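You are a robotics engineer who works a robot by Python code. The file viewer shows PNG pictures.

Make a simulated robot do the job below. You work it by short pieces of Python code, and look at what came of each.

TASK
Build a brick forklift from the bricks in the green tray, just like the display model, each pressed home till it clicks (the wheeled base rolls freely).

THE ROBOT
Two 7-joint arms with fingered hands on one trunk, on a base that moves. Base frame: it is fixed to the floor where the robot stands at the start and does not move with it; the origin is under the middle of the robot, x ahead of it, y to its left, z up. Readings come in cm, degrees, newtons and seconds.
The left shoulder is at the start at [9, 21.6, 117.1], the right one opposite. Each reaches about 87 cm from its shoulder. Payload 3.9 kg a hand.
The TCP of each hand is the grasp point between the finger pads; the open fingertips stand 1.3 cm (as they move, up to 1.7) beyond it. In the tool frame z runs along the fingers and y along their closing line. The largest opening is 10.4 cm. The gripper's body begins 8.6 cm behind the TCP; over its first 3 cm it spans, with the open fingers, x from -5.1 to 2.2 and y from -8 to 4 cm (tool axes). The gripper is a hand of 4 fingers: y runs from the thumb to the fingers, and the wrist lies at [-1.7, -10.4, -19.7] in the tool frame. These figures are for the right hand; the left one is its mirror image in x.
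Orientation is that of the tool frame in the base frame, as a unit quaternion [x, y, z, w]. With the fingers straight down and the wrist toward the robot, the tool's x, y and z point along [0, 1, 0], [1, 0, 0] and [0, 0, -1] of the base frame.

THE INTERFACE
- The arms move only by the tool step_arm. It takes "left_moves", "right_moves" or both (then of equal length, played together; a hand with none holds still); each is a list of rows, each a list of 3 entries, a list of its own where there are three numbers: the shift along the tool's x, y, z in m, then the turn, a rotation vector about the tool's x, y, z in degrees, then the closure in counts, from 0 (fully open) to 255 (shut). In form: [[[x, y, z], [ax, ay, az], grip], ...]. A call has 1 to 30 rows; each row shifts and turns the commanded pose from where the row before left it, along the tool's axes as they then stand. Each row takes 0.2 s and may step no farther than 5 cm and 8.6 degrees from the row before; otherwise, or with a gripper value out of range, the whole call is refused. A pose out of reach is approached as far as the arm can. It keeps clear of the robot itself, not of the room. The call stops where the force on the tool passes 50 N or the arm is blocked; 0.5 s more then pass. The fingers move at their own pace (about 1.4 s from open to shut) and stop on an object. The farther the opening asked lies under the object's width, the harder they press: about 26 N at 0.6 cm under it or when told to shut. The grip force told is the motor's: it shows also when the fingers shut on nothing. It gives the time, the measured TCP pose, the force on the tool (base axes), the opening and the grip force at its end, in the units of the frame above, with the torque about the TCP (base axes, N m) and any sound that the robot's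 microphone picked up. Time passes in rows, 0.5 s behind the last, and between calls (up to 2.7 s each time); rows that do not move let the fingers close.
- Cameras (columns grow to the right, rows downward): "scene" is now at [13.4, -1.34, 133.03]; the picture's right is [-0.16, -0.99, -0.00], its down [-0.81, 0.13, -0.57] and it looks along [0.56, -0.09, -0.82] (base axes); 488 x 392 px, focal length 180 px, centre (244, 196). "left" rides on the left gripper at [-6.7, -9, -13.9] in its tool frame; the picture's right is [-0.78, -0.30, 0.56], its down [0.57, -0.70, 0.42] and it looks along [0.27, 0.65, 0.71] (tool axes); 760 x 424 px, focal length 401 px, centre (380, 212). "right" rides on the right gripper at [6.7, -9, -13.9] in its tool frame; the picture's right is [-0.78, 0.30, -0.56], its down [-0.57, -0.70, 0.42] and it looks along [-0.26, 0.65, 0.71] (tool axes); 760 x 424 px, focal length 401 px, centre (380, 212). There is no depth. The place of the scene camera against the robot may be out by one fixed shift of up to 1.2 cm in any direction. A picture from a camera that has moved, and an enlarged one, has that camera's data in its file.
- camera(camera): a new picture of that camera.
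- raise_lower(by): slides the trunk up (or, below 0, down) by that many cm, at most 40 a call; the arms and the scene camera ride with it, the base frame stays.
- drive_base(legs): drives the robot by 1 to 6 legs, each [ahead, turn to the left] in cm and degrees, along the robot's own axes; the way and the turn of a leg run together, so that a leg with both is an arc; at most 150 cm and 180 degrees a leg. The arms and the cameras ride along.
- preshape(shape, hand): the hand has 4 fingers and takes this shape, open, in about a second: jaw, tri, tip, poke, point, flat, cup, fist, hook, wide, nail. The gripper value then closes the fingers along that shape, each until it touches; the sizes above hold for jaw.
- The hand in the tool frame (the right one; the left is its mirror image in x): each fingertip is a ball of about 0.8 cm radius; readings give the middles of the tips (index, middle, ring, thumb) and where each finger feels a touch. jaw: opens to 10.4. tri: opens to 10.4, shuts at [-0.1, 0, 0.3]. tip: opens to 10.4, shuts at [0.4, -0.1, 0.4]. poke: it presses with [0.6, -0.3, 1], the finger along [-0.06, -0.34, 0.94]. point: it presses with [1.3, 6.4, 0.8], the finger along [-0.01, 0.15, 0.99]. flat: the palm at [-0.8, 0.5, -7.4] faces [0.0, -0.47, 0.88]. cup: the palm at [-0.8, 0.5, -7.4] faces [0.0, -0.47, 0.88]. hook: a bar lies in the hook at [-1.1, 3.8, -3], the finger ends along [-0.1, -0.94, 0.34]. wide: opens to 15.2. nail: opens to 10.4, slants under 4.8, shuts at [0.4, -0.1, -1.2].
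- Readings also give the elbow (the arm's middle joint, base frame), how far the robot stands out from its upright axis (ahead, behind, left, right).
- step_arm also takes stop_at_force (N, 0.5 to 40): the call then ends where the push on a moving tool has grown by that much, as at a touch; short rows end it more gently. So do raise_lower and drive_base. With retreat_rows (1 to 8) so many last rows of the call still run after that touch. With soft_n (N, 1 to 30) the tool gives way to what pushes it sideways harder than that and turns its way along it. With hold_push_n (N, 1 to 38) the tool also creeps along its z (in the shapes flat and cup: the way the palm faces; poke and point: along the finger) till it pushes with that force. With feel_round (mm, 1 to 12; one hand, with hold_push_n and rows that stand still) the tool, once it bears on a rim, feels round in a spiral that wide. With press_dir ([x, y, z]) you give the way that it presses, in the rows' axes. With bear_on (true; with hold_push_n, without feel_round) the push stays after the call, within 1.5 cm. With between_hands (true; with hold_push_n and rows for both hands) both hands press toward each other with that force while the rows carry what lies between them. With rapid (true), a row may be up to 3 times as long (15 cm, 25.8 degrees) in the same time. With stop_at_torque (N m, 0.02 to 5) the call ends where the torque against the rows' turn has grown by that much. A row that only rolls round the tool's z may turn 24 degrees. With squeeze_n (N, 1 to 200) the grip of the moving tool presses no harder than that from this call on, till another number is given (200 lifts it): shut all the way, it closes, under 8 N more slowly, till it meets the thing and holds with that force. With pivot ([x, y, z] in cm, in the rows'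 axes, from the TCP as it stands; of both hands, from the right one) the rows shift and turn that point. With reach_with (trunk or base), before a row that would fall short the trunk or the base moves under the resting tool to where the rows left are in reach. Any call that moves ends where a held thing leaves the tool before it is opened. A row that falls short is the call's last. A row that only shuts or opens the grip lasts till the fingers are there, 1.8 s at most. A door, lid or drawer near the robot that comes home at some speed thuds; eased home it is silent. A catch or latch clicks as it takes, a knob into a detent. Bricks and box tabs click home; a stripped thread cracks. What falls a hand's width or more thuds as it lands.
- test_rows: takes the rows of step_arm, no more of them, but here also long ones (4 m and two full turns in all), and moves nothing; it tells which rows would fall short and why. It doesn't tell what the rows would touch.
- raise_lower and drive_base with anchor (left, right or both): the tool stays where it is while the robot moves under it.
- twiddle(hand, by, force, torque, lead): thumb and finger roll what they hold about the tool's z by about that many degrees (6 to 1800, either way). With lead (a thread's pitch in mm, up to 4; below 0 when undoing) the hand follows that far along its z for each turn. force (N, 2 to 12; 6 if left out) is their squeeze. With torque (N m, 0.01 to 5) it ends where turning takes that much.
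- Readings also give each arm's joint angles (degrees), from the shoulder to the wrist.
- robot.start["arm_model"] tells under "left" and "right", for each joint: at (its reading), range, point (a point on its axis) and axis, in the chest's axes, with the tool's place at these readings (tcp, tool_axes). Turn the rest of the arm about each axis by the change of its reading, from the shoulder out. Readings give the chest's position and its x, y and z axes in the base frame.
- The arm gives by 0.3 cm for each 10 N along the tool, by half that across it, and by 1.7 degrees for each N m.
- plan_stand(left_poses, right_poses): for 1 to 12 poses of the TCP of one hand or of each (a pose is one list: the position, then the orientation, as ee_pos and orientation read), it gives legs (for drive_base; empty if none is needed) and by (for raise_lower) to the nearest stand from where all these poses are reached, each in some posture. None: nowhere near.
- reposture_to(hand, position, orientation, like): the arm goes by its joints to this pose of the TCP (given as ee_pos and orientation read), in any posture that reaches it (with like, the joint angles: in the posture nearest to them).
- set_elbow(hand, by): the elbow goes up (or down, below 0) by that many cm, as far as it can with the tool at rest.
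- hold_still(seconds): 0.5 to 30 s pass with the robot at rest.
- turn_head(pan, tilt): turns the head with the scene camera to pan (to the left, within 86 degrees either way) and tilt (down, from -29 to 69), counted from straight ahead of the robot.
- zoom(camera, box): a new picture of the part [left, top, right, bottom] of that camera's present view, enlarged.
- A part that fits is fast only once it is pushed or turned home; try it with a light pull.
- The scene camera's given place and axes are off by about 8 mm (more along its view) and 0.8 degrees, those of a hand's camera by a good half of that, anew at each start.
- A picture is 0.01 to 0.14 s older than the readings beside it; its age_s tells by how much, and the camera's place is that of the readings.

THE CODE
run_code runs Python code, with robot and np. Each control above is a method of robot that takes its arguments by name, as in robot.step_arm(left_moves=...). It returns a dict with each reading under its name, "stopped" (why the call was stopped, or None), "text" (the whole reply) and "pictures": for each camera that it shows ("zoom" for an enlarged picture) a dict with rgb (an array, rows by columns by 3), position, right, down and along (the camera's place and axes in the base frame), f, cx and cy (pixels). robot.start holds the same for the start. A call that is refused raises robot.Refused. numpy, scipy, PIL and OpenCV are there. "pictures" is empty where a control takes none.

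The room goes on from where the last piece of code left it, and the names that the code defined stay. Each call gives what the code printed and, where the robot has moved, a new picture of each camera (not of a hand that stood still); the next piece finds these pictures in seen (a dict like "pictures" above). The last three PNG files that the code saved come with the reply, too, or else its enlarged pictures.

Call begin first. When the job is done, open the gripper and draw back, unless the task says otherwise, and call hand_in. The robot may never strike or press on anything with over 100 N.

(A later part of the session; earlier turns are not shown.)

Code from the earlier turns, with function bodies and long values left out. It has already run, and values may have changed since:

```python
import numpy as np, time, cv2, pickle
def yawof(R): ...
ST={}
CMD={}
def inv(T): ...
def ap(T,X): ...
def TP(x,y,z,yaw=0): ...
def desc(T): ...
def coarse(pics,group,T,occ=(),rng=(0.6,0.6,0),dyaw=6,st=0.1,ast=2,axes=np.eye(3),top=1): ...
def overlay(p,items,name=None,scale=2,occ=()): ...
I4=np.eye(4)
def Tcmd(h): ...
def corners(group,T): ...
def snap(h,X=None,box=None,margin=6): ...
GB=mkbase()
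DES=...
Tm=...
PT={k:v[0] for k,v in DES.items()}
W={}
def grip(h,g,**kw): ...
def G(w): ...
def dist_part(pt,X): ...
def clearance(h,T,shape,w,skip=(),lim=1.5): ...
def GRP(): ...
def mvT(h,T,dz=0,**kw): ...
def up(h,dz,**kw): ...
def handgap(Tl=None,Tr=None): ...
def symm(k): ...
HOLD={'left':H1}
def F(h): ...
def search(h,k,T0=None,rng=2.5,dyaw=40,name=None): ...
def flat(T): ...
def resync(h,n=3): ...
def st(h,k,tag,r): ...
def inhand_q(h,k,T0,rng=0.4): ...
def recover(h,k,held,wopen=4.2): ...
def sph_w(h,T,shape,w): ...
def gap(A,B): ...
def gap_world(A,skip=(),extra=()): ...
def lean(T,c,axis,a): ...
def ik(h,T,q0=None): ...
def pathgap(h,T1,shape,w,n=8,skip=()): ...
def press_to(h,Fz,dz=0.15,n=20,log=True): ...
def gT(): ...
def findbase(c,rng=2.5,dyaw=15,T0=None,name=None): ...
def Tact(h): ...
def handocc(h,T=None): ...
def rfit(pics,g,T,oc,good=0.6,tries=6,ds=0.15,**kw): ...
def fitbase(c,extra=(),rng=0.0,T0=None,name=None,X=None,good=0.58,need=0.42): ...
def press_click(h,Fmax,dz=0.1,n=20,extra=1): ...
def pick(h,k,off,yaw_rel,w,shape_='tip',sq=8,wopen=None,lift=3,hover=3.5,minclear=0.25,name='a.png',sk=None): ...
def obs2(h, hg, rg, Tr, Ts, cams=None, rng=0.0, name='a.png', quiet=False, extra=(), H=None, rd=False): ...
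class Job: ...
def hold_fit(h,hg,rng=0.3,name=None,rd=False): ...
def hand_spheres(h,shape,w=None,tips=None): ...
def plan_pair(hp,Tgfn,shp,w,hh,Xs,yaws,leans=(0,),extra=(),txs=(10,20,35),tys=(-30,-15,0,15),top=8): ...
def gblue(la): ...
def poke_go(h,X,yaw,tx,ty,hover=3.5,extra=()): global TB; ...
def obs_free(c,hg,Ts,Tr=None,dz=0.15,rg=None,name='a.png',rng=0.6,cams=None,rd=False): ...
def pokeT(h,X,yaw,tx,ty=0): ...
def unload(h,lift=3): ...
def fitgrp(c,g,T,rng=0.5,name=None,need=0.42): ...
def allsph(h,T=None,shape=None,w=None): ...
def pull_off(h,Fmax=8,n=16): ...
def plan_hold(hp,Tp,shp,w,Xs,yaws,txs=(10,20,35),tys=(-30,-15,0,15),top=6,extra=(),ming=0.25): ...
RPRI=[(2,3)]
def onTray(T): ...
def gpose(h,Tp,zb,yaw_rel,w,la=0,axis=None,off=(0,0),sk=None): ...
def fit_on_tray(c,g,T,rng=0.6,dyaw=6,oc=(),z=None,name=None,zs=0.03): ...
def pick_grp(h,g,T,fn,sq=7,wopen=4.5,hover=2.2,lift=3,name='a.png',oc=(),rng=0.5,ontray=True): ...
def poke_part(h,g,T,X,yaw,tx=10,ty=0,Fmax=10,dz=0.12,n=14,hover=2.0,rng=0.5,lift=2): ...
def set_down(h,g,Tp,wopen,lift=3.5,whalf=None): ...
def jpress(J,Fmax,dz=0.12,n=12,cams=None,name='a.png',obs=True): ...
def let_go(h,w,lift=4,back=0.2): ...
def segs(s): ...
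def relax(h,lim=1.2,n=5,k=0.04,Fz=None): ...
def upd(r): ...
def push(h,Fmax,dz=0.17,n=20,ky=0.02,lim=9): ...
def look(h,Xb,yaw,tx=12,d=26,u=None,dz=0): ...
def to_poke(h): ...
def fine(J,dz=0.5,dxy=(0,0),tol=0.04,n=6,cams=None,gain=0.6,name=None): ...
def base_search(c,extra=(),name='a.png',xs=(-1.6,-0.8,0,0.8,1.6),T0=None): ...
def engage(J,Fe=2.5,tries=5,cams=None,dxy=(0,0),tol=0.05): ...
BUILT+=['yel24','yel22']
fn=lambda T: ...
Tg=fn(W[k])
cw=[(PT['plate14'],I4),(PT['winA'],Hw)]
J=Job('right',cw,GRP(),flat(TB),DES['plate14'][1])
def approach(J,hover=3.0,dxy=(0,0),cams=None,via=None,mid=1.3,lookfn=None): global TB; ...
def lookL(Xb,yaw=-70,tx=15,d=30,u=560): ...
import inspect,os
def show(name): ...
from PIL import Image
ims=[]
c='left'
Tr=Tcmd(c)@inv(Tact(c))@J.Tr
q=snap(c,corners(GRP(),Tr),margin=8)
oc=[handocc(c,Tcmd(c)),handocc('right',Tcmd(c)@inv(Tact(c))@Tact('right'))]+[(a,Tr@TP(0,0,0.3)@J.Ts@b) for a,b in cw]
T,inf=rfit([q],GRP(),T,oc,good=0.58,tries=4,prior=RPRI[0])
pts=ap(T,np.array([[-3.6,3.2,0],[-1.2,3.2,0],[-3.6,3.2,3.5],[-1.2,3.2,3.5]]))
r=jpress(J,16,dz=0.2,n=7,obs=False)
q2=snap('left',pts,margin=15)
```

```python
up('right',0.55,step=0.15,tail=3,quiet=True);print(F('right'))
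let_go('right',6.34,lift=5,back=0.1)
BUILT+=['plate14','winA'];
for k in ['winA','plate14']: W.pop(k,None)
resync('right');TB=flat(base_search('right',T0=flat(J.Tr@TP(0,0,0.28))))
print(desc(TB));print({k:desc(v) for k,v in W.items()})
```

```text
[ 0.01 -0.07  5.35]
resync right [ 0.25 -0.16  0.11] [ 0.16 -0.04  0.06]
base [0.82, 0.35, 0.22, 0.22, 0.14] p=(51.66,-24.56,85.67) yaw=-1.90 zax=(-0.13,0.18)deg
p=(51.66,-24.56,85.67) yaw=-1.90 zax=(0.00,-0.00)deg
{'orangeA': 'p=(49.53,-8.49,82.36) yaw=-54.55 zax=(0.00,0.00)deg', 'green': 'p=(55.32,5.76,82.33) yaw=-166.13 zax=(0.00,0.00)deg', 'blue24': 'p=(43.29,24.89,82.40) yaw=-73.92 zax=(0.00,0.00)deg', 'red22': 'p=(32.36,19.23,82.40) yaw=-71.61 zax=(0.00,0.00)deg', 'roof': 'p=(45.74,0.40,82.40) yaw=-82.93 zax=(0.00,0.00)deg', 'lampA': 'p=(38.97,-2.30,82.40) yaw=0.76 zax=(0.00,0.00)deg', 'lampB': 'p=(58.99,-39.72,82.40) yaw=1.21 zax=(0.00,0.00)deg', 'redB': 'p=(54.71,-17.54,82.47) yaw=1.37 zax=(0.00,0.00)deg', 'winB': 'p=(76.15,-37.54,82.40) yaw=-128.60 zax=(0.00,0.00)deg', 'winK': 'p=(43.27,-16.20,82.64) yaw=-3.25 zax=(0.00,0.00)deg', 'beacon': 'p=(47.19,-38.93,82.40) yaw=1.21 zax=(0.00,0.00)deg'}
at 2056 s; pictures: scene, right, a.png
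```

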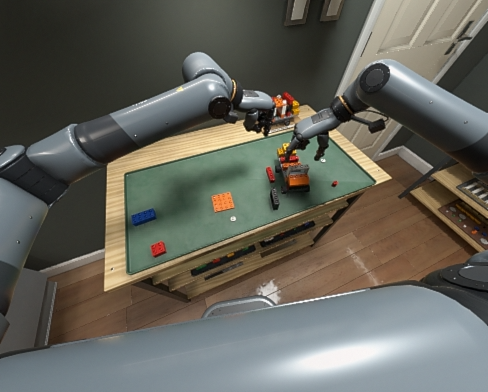

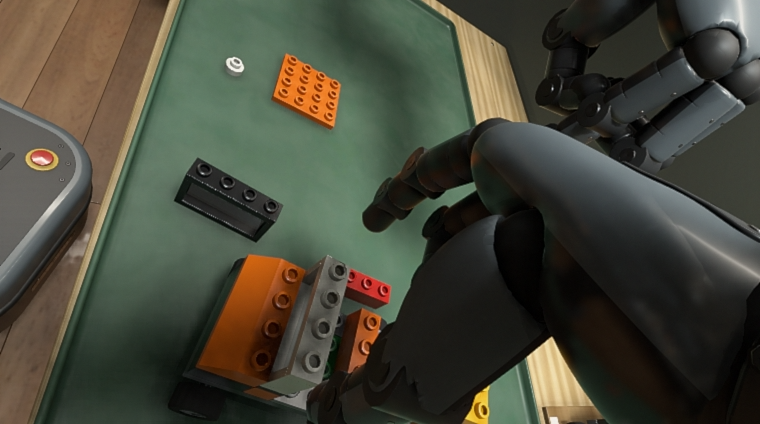

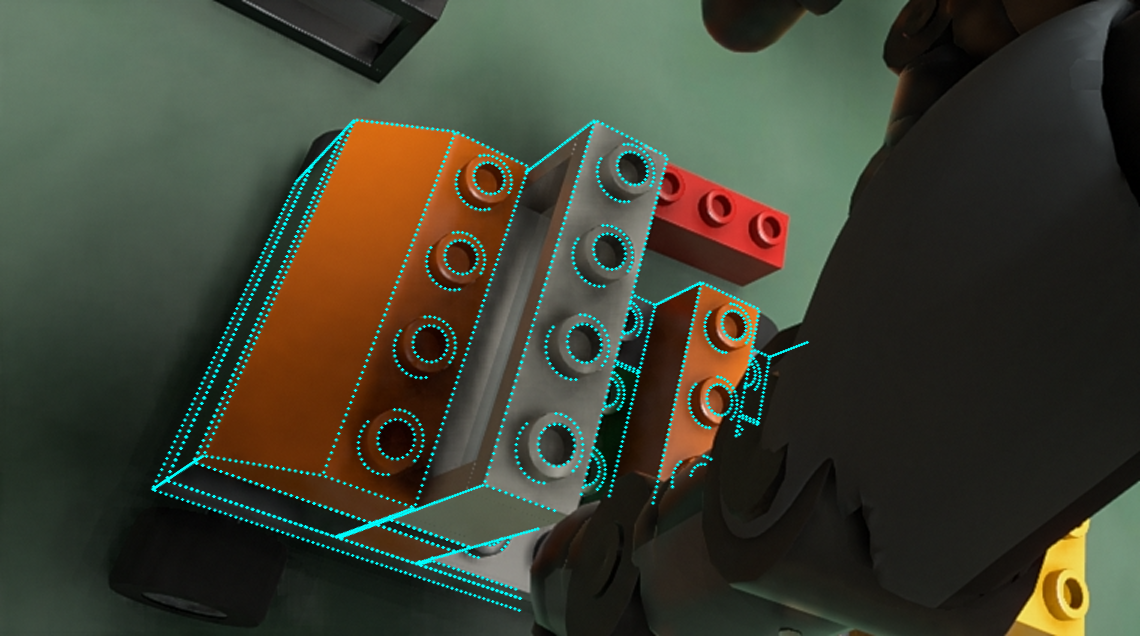

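```python
for k in ['orangeA','green']: W.pop(k,None)
print({k:desc(v[1]) for k,v in DES.items() if k not in BUILT})
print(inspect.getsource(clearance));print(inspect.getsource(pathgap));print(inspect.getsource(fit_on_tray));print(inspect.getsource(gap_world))
Tg=gpose('right',W['winB'],2.3,180,6.34);print(desc(Tg),ik('right',Tg)[1:],ik('right',TP(0,0,3)@Tg)[1:])
print(gap_world(sph_w('right',Tg,'tip',7.5)))
print(ST['chest'] if 'chest' in ST else [k for k in ST])
```

```text
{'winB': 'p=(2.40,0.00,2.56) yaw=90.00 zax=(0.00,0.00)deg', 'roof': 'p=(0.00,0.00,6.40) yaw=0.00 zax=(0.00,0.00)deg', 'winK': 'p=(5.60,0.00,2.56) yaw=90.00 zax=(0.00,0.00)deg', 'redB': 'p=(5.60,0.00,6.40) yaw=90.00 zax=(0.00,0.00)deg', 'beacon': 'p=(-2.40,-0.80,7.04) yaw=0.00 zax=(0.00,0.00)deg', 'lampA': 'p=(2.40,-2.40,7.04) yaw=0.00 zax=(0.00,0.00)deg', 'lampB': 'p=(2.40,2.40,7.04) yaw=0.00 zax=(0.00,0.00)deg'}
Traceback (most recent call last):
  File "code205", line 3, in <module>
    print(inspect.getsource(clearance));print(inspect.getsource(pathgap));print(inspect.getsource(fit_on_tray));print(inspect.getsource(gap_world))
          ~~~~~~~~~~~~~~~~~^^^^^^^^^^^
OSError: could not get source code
at 2056 s; pictures: none, as the robot has not moved
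```

```python
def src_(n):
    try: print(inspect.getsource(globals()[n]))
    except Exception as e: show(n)
for n in ['clearance','pathgap','fit_on_tray','gap_world','handgap','sph_w','fitgrp','locate','search','nail_T','trial2','grasp_T','skew','mv','mvT','go','grip','up','G','fitbase','resync']: src_(n)
Tg=gpose('right',W['winB'],2.3,180,6.34);print(desc(Tg),ik('right',Tg)[1:],ik('right',TP(0,0,3)@Tg)[1:])
print(gap_world(sph_w('right',Tg,'tip',7.5)))
```

```text
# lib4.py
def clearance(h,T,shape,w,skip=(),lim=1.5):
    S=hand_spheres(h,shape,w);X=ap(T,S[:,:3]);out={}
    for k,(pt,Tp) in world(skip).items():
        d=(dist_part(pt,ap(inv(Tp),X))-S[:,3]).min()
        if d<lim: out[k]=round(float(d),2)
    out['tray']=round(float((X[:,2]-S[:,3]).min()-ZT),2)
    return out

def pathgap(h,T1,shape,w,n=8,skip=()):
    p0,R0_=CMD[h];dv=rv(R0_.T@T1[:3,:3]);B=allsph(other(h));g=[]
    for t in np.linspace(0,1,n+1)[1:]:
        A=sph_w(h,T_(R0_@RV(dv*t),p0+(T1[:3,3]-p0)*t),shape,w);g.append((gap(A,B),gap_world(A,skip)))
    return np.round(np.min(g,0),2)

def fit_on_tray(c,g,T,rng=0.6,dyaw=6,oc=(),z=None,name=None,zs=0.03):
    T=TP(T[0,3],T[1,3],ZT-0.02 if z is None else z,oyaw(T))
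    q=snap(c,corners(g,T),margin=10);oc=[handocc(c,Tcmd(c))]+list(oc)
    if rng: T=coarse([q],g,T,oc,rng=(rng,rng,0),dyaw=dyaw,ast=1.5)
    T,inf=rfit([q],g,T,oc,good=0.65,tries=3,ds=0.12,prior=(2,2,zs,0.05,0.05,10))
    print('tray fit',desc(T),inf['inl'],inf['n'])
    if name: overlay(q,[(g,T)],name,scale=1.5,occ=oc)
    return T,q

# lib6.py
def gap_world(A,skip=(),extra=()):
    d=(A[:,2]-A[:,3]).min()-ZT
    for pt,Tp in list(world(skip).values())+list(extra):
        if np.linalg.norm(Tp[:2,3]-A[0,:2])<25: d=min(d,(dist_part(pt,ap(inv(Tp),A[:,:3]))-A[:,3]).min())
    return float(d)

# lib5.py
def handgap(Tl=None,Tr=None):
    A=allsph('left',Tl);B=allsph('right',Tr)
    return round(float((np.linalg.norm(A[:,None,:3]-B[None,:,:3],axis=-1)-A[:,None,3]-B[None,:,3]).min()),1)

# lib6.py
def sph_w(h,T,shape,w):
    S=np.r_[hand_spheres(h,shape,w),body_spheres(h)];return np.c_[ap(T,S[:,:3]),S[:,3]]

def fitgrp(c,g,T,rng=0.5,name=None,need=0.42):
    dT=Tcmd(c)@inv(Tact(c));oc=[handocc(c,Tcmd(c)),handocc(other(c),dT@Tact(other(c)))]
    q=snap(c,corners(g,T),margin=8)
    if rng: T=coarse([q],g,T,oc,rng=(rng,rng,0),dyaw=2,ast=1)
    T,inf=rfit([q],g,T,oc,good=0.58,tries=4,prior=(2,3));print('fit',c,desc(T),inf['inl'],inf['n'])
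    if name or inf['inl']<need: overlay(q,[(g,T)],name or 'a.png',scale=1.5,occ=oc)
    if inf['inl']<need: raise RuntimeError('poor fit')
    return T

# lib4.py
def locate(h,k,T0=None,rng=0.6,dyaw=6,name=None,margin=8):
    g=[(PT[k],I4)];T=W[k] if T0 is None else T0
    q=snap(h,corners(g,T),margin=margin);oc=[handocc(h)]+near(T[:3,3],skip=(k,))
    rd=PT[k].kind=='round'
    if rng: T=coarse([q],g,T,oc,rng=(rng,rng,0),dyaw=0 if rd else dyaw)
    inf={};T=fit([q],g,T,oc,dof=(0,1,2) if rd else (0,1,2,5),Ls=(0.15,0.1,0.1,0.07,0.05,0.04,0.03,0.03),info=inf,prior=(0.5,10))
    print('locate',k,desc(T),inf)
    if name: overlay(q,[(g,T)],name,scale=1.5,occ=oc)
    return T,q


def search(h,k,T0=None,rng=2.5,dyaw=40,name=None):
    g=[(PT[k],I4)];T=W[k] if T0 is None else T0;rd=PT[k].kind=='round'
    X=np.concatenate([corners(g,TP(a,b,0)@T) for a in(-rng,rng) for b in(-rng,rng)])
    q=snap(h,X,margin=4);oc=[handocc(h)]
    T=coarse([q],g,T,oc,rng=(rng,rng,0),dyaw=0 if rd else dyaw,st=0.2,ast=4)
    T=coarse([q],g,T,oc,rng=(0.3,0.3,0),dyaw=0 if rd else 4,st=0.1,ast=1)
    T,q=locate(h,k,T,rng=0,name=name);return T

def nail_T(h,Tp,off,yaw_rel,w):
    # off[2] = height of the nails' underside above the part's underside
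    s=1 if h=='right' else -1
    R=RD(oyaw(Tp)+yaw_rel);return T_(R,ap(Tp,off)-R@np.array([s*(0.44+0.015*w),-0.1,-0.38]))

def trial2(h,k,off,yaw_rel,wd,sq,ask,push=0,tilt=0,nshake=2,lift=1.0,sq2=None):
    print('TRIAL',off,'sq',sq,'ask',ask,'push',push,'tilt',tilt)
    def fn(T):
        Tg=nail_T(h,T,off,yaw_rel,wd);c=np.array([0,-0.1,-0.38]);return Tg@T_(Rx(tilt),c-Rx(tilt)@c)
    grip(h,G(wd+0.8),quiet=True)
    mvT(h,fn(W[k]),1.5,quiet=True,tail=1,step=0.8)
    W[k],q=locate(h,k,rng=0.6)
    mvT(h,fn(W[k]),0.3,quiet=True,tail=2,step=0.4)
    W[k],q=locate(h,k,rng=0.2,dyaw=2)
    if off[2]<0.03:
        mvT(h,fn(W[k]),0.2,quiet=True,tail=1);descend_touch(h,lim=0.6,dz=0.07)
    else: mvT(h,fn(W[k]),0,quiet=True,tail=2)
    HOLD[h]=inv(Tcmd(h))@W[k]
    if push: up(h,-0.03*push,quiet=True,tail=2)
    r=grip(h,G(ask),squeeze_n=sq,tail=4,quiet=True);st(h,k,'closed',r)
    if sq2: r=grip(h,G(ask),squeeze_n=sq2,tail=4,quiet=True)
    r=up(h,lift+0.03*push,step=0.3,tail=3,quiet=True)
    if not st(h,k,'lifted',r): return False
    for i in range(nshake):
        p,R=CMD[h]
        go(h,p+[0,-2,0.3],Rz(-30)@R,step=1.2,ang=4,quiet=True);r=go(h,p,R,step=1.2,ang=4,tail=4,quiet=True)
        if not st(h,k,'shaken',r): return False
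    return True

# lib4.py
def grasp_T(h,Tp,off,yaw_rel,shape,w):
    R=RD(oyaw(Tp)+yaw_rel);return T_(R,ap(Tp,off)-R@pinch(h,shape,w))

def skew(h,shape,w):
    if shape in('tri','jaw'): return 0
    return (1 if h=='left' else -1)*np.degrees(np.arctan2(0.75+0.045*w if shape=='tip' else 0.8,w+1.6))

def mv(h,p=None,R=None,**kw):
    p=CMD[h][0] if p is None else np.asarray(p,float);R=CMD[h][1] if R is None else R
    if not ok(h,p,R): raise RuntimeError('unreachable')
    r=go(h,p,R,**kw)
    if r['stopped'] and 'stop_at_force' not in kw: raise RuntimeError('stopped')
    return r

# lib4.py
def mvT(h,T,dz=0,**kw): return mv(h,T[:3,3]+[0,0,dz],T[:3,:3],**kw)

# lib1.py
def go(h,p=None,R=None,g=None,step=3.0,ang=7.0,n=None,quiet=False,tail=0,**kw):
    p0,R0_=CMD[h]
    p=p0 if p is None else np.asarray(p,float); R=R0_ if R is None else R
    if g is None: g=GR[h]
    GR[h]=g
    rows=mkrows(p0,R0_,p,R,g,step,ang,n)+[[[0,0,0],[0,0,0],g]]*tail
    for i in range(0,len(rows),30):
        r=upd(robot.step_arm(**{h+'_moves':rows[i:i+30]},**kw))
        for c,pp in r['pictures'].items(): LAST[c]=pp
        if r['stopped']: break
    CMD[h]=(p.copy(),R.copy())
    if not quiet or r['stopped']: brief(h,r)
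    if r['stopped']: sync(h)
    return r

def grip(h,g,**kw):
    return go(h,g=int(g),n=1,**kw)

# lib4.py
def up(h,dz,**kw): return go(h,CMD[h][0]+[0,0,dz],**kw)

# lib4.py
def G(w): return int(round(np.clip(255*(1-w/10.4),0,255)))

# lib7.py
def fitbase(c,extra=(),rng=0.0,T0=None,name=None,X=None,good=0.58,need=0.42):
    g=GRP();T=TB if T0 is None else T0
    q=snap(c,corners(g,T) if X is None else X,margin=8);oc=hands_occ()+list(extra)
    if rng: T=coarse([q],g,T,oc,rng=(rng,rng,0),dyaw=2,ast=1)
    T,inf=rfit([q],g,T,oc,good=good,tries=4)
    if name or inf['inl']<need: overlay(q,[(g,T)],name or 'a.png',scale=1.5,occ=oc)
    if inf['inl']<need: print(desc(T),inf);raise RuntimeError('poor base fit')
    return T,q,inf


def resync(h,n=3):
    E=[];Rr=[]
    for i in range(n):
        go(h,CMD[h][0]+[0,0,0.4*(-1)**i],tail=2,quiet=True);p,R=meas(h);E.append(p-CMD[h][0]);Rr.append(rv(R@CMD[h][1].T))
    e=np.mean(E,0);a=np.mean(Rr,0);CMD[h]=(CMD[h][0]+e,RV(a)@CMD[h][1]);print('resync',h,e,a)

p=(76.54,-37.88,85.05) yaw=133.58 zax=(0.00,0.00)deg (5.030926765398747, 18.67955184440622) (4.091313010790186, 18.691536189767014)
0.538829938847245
at 2056 s; pictures: none, as the robot has not moved
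```

```python
for la in [-25,-20,-15,-10,10,15,20,25]:
    Tg=gpose('right',W['winB'],2.3,180,6.34,la=la);H=inv(Tg)@W['winB']
    out=[la,np.round(Tg[:3,2],2),np.round(ik('right',Tg)[1:],1),np.round(ik('right',TP(0,0,3)@Tg)[1:],1),round(gap_world(sph_w('right',Tg,'tip',7.5)),2)]
    for a in (0,180):
        Tt=TB@DES['winB'][1]@TP(0,0,0,a)@inv(H)
        if abs(yawof(Tt[:3,:3])-80)<40: out+=[round(yawof(Tt[:3,:3])),np.round(ik('right',Tt)[1:],1),clearance('right',Tt,'tip',7.5,skip=('winB',),lim=2.5)]
    print(*out)
```

```text
-25 [-0.33  0.26 -0.91] [21.2 18.6] [20.2 18.6] 0.54 81 [ 0.  25.9] {'orangeB': 1.76, 'yel22': 1.77, 'tray': 7.27}
-20 [-0.27  0.21 -0.94] [18.  18.6] [17.1 18.6] 0.54 81 [ 0.  29.7] {'orangeB': 1.76, 'yel22': 2.27, 'tray': 7.28}
-15 [-0.2   0.16 -0.97] [14.8 18.6] [13.9 18.6] 0.54 81 [ 0.  33.3] {'orangeB': 1.76, 'tray': 7.28}
-10 [-0.14  0.11 -0.98] [11.6 18.6] [10.6 18.6] 0.54 80 [ 0.  36.6] {'orangeB': 1.76, 'tray': 7.28}
10 [ 0.14 -0.11 -0.98] [ 0.  35.4] [ 0.  40.7] 0.54 80 [ 0.  31.9] {'orangeB': 1.73, 'tray': 7.31}
15 [ 0.2  -0.16 -0.97] [ 0. 49.] [ 0.  52.2] 0.54 81 [ 0.  28.1] {'orangeB': 1.73, 'tray': 7.31}
20 [ 0.27 -0.21 -0.94] [ 0.  57.5] [ 0.  60.1] 0.54 81 [ 0.  24.7] {'orangeB': 1.72, 'tray': 7.32}
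25 [ 0.33 -0.26 -0.91] [ 0.  63.8] [ 0.  66.1] 0.54 81 [ 0.  21.6] {'orangeB': 1.71, 'winA': 2.28, 'tray': 7.31}
at 2056 s; pictures: none, as the robot has not moved
```

```python
fnB=lambda T: gpose('right',T,2.3,180,6.34,la=12)
Tg=fnB(W['winB'])
T1=Tcmd('right').copy();T1[:3,3]+=[0,-4,3];print(pathgap('right',T1,'tip',7.5));mvT('right',T1,quiet=True)
T2=TP(0,0,12)@Tg;print(pathgap('right',T2,'tip',7.5));mvT('right',T2,quiet=True,tail=2,g=G(7.5))
gB=[(PT['winB'],I4)]
W['winB']=search('right','winB',rng=1.5,dyaw=12,name='a.png')
```

```text
[5.34 2.63]
[7.76 5.78]
locate winB p=(76.39,-38.01,82.37) yaw=-132.63 zax=(0.00,0.00)deg {'n': 452, 'inl': 0.96, 'rms': 0.0097, 'sd': [0.018, 0.004, 0.033, 0.098]}
at 2059 s; pictures: scene, right, a.png
```

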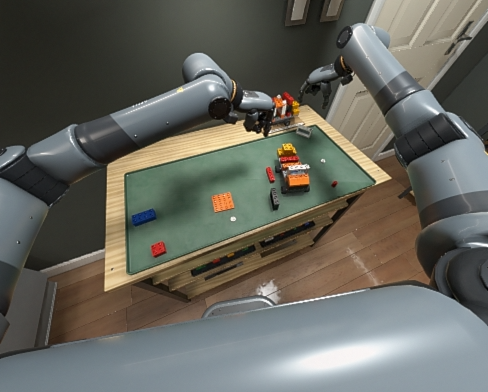

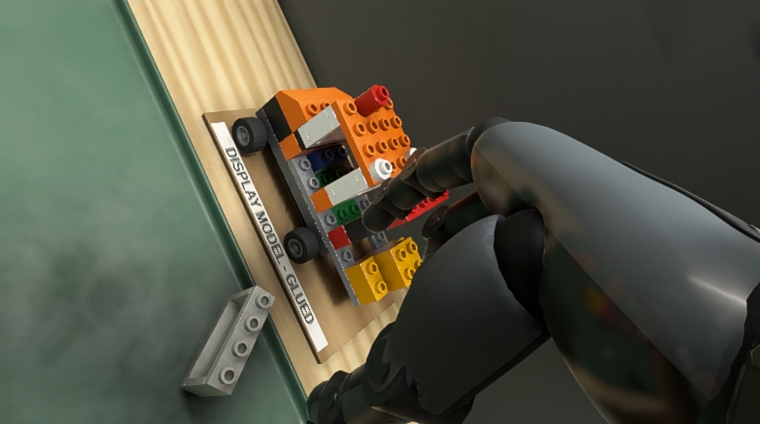

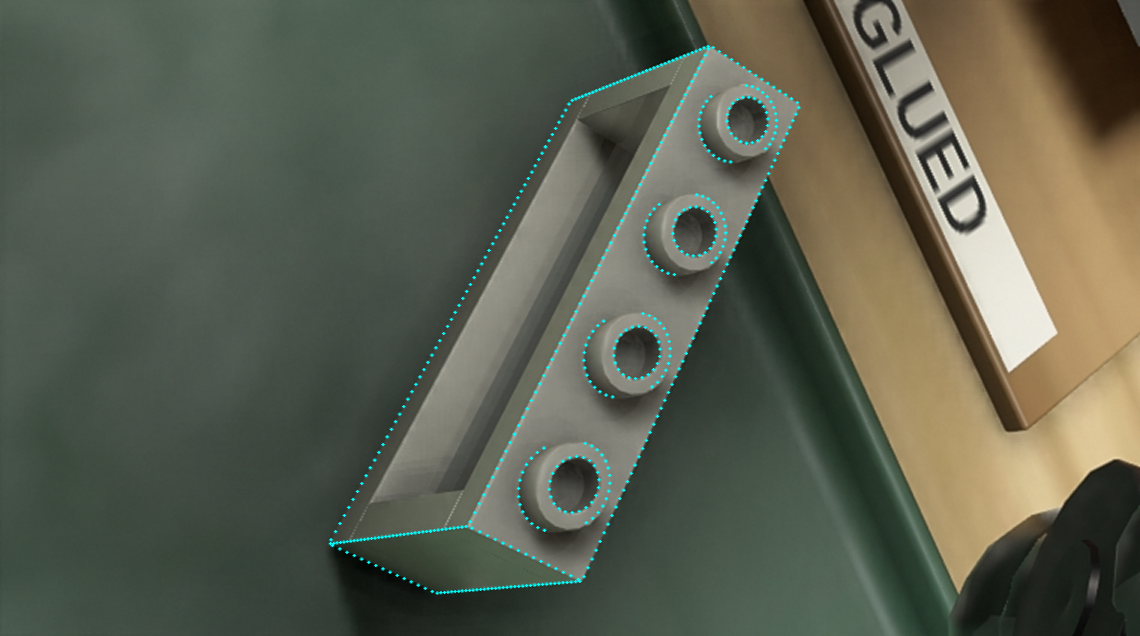

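```python
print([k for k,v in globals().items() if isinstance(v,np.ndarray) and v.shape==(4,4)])
src_('GRP');src_('world');src_('overlay');src_('coarse');src_('snap')
for k in ['TM','Tm','TMOD']:
    if k in globals(): print(k,desc(globals()[k]))
```

```text
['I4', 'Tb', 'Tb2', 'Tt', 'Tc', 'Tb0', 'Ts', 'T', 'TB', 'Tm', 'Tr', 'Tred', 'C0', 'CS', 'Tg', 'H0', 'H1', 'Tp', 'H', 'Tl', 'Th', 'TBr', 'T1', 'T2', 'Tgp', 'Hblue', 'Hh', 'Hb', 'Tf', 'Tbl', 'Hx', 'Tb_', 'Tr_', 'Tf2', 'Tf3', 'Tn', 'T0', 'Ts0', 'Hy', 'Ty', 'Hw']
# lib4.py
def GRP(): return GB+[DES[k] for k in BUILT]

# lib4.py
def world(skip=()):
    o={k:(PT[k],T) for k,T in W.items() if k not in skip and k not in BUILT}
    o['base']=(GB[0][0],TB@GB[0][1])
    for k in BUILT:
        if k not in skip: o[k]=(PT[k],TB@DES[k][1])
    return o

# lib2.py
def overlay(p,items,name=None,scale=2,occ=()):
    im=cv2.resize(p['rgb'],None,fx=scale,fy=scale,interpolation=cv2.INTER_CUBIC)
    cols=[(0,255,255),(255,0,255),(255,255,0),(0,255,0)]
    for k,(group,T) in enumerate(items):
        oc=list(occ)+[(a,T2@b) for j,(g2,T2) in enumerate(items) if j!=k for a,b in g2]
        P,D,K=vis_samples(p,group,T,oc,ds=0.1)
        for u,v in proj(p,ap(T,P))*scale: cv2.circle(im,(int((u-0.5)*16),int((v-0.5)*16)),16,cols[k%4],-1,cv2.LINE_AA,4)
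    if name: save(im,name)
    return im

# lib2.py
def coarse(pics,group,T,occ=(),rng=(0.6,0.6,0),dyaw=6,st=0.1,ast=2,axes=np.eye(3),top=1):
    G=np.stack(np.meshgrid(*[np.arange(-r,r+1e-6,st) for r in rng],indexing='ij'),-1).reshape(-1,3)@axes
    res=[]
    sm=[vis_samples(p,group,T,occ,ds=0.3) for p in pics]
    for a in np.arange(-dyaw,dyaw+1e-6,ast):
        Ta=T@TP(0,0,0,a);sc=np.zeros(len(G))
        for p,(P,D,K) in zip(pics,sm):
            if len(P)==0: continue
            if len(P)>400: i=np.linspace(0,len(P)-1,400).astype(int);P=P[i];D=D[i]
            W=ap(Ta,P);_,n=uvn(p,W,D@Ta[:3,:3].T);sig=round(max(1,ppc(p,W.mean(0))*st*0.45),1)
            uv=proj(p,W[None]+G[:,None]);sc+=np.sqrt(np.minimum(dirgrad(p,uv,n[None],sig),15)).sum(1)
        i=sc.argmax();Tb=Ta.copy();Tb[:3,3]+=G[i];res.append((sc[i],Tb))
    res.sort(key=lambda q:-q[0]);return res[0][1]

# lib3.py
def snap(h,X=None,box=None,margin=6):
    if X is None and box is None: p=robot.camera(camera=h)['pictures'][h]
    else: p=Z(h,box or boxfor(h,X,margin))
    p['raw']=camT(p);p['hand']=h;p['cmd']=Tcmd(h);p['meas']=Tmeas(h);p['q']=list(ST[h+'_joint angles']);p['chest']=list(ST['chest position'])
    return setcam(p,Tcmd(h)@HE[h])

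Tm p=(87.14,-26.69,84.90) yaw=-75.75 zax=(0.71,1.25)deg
at 2059 s; pictures: none, as the robot has not moved
```

```python
gall=GB+list(DES.values())
q=snap('right',corners(gall,Tm),margin=15);oc=[handocc('right',Tcmd('right'))]
T=coarse([q],gall,Tm,oc,rng=(1.2,1.2,0.6),dyaw=4,st=0.2,ast=2);T=coarse([q],gall,T,oc,rng=(0.3,0.3,0.3),dyaw=2,ast=1)
T,inf=rfit([q],gall,T,oc,good=0.6,tries=4,prior=(2,3));print(desc(T),inf['inl']);Tm2=T
overlay(q,[(gall,T)],'a.png',scale=1.8,occ=oc);Image.fromarray(cv2.resize(q['rgb'],None,fx=1.8,fy=1.8,interpolation=cv2.INTER_CUBIC)).save('b.png')
Tg=fnB(W['winB'])
for dz in (0,2,4,6,8):
    A=sph_w('right',TP(0,0,dz)@Tg,'tip',7.5)
    print(dz,min(float((dist_part(pt,ap(inv(Tm2@Tp),A[:,:3]))-A[:,3]).min()) for pt,Tp in gall))
```

```text
p=(86.69,-26.86,85.86) yaw=-75.95 zax=(-0.35,-0.56)deg 0.46
0 4.316428687780009
2 4.299715767868019
4 4.2830028479559665
6 4.266289928043943
8 4.249577008131919
at 2059 s; pictures: a.png, b.png
```

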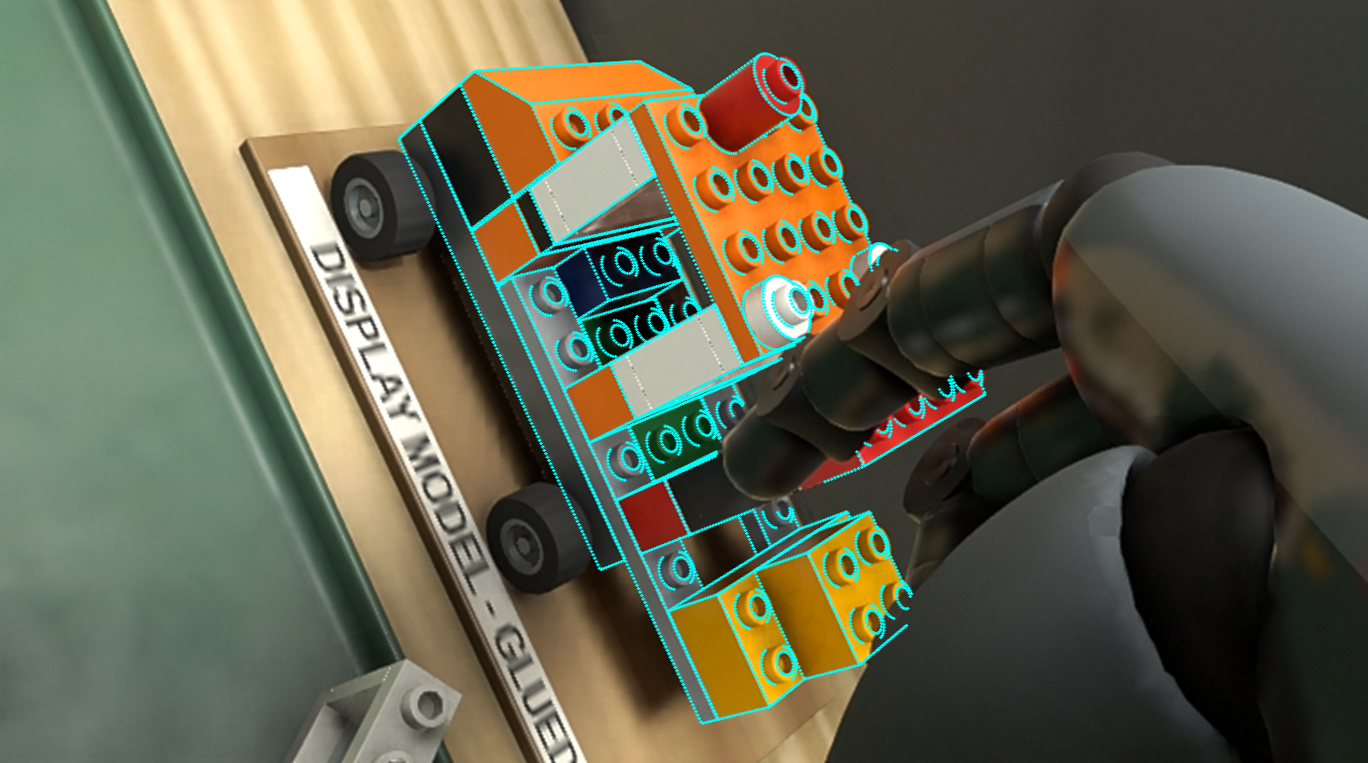

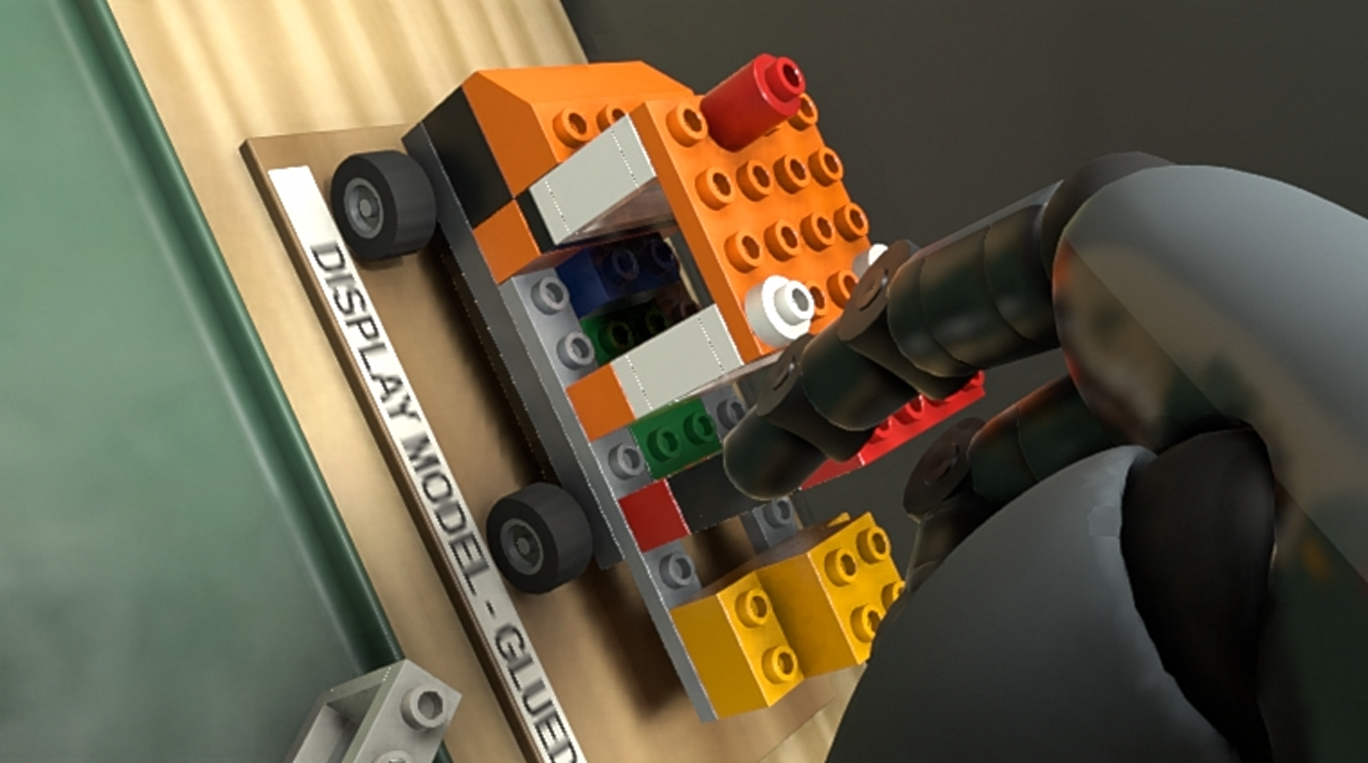

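```python
pick_grp('right',gB,W['winB'],fnB,sq=8,wopen=7.5,hover=3.2,lift=3,rng=0.4)
W.pop('winB');print(F('right'))
```

```text
tray fit p=(76.73,-37.97,82.27) yaw=-132.67 zax=(-0.02,-0.01)deg 0.89 452
tray fit p=(76.68,-38.03,82.36) yaw=-132.67 zax=(-0.01,-0.01)deg 0.78 426
closed w 6.01 gf 8.3 [-0.01 -0.07 -0.13] [[1.02, 3.49, 0.37], [-0.04, -3.79, 0.26]]
hold p=(76.56,-38.00,83.43) yaw=-131.58 zax=(-0.44,-0.52)deg tool [ 1.08 -0.18  2.51] 0.79 w 6.04
[ 0.61 -0.1   0.15]
at 2068 s; pictures: scene, right, a.png
```

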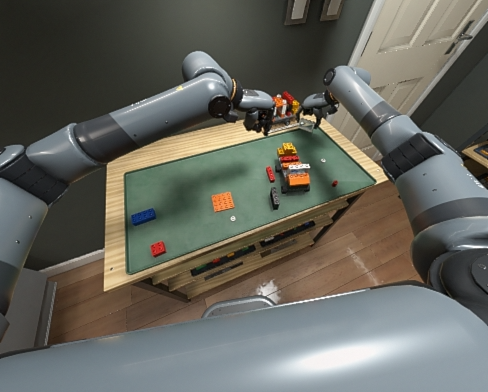

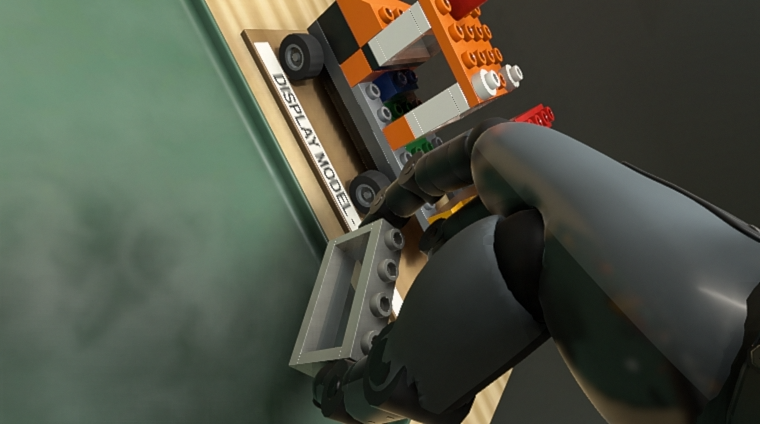

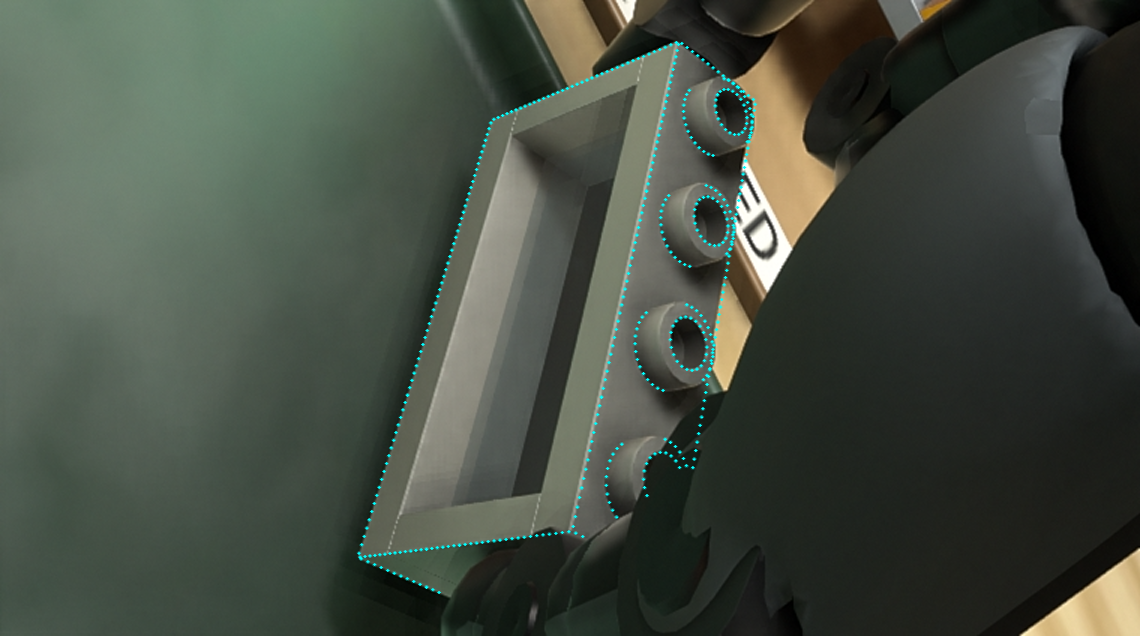

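```python
up('right',9,step=2,quiet=True)
Hs=HOLD['right']
J=Job('right',gB,GRP(),TB,DES['winB'][1],syms=(0,180))
for a in (0,180):
    Tt=TB@DES['winB'][1]@TP(0,0,0,a)@inv(Hs)
    if abs(yawof(Tt[:3,:3])-80)<40: J.Ts=DES['winB'][1]@TP(0,0,0,a)
print(desc(J.target(3)),CMD['right'][0],handgap(None,J.target(0)),handgap(None,J.target(3)),handgap(None,J.target(6)))
```

```text
p=(54.61,-24.60,93.91) yaw=169.16 zax=(11.89,-1.29)deg [ 76.99 -38.35  97.11] 4.4 3.7 3.6
at 2069 s; pictures: scene, right
```

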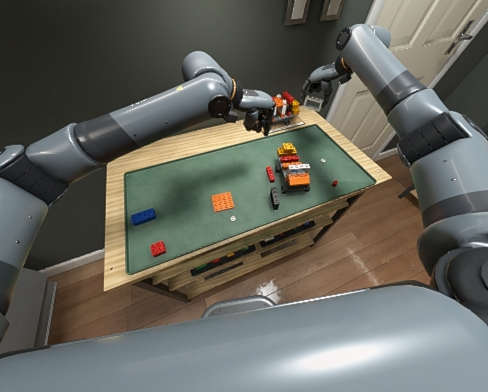

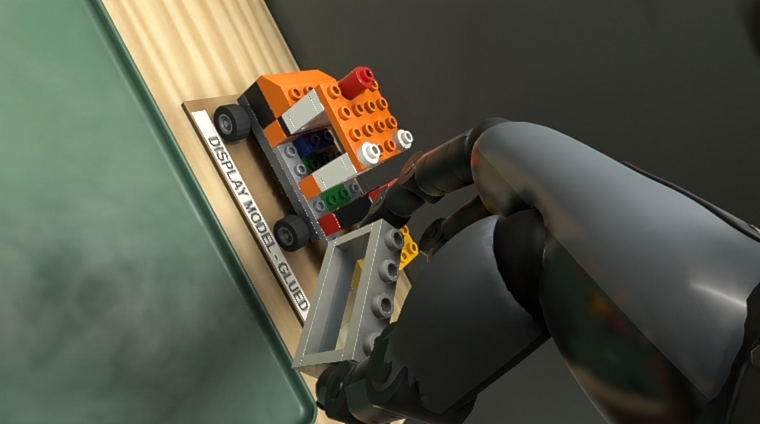

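```python
C2=['right','left']
approach(J,hover=3.0,cams=C2,via=np.array([0,-6.]),mid=1.2)
```

```text
pathgap [3.61 5.38]
resync right [-0.04  0.12 -0.16] [-0.17 -0.1  -0.13]
hold p=(54.00,-24.52,91.46) yaw=-92.80 zax=(0.14,0.35)deg tool [ 1.11 -0.19  2.51] 0.75 w 5.93
base [0.78, 0.36, 0.33, 0.31, 0.28] p=(51.62,-24.55,85.62) yaw=-1.80 zax=(0.02,-0.01)deg
obs d=[-0.036, 0.121, 3.297] rot=[-0.01, -0.01, -0.67] inl=0.76 sd=[0.006, 0.01, 0.008, 0.176, 0.116, 0.098] [right ref inl=0.81 n=1945] [left ref inl=0.71 n=2637] p=(51.62,-24.55,85.62) yaw=-1.81 zax=(0.01,-0.02)deg
obs d=[-0.016, -0.105, 2.973] rot=[-0.32, 0.0, 0.15] inl=0.73 sd=[0.006, 0.01, 0.009, 0.179, 0.121, 0.097] [right ref inl=0.8 n=1914] [left ref inl=0.7 n=2637] p=(51.64,-24.45,85.65) yaw=-1.97 zax=(0.00,-0.05)deg
obs d=[0.072, 0.0, 1.365] rot=[-0.22, 0.06, 0.06] inl=0.78 sd=[0.006, 0.009, 0.008, 0.171, 0.113, 0.103] [right ref inl=0.78 n=1684] [left ref inl=0.71 n=2480] p=(51.57,-24.44,85.47) yaw=-1.97 zax=(0.01,-0.05)deg
at 2078 s; pictures: scene, right, a.png
```

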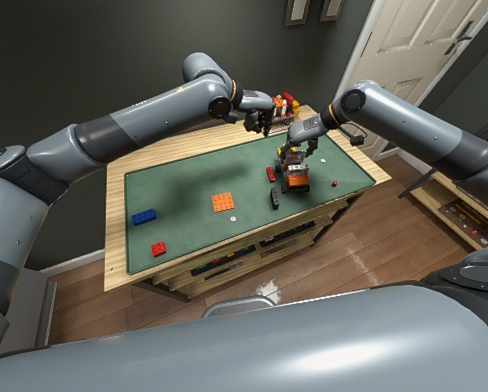

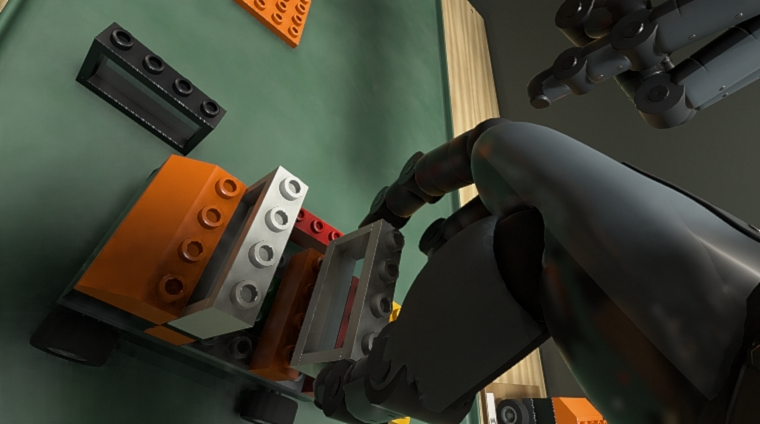

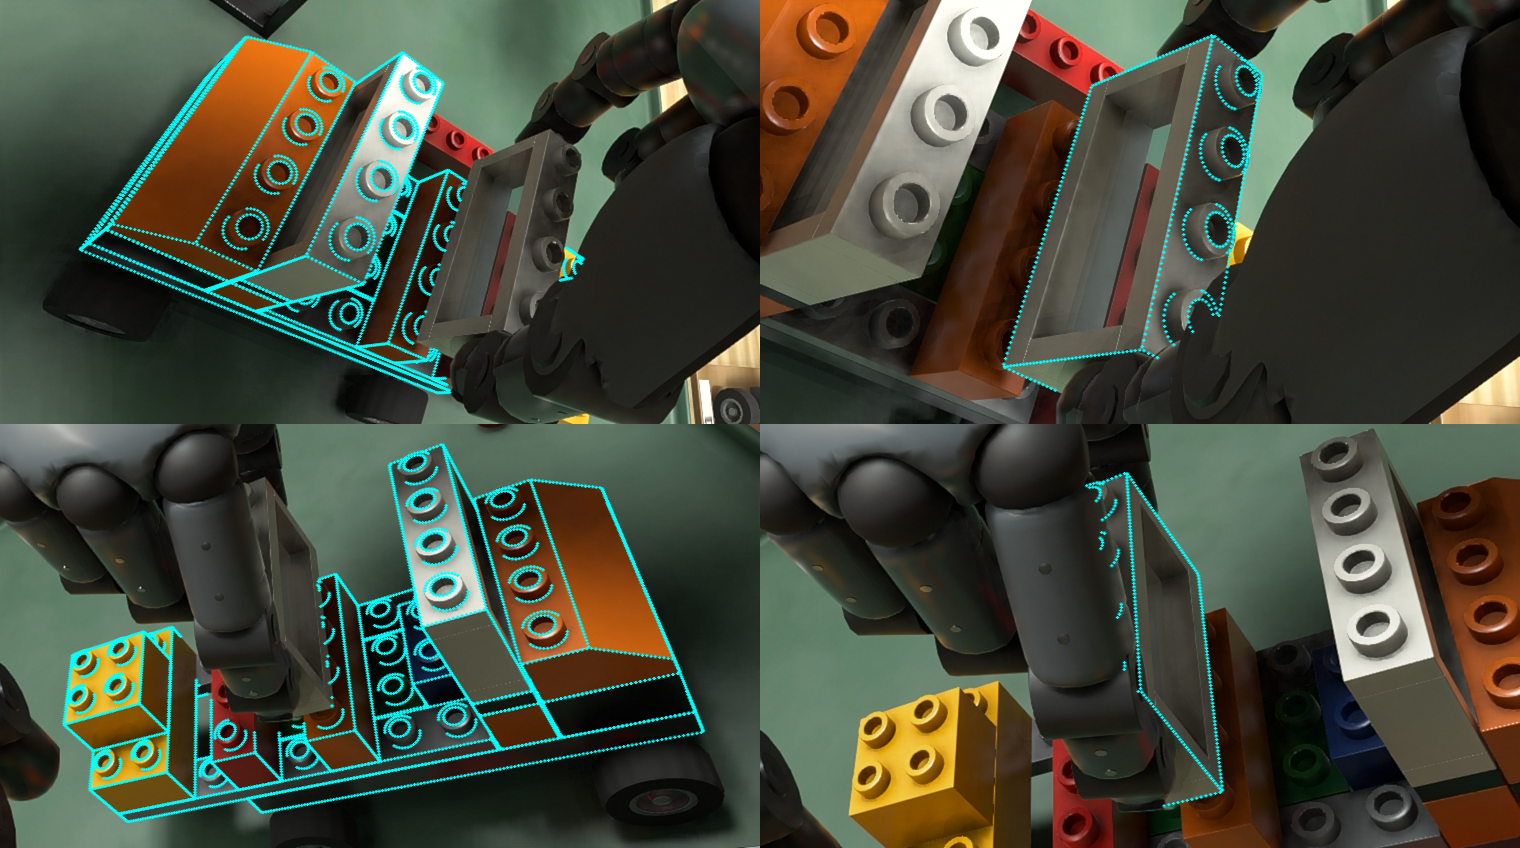

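```python
J.to(0.65,rot=False);J.obs(cams=C2)
print(engage(J,Fe=2.5,tries=2,cams=C2))
```

```text
obs d=[0.112, -0.007, 0.705] rot=[-0.28, 0.02, 0.07] inl=0.76 sd=[0.006, 0.009, 0.008, 0.167, 0.11, 0.096] [right ref inl=0.78 n=1607] [left ref inl=0.7 n=2435] p=(51.46,-24.43,85.41) yaw=-1.97 zax=(0.03,-0.06)deg
obs d=[0.098, -0.019, 0.462] rot=[-0.33, 0.14, 0.03] inl=0.77 sd=[0.005, 0.009, 0.008, 0.168, 0.113, 0.101] [right ref inl=0.78 n=1572] [left ref inl=0.68 n=2429] p=(51.40,-24.41,85.51) yaw=-1.97 zax=(0.01,-0.08)deg
obs d=[0.014, -0.004, 0.454] rot=[-0.34, 0.16, 0.03] inl=0.78 sd=[0.005, 0.009, 0.008, 0.166, 0.109, 0.101] [right ref inl=0.78 n=1547] [left ref inl=0.7 n=2443] p=(51.43,-24.42,85.52) yaw=-1.98 zax=(0.01,-0.07)deg
Fz [-0.7, 1.1, 3.3] last F [ 0.14 -0.44  3.29] M [0.03, 0.0, 0.03] []
obs d=[-0.01, -0.001, 0.315] rot=[-0.23, 1.85, 0.01] inl=0.77 sd=[0.005, 0.009, 0.008, 0.168, 0.115, 0.1] [right ref inl=0.79 n=1524] [left ref inl=0.69 n=2403] p=(51.39,-24.41,85.44) yaw=-1.90 zax=(0.02,-0.07)deg
True
at 2084 s; pictures: scene, right, a.png
```

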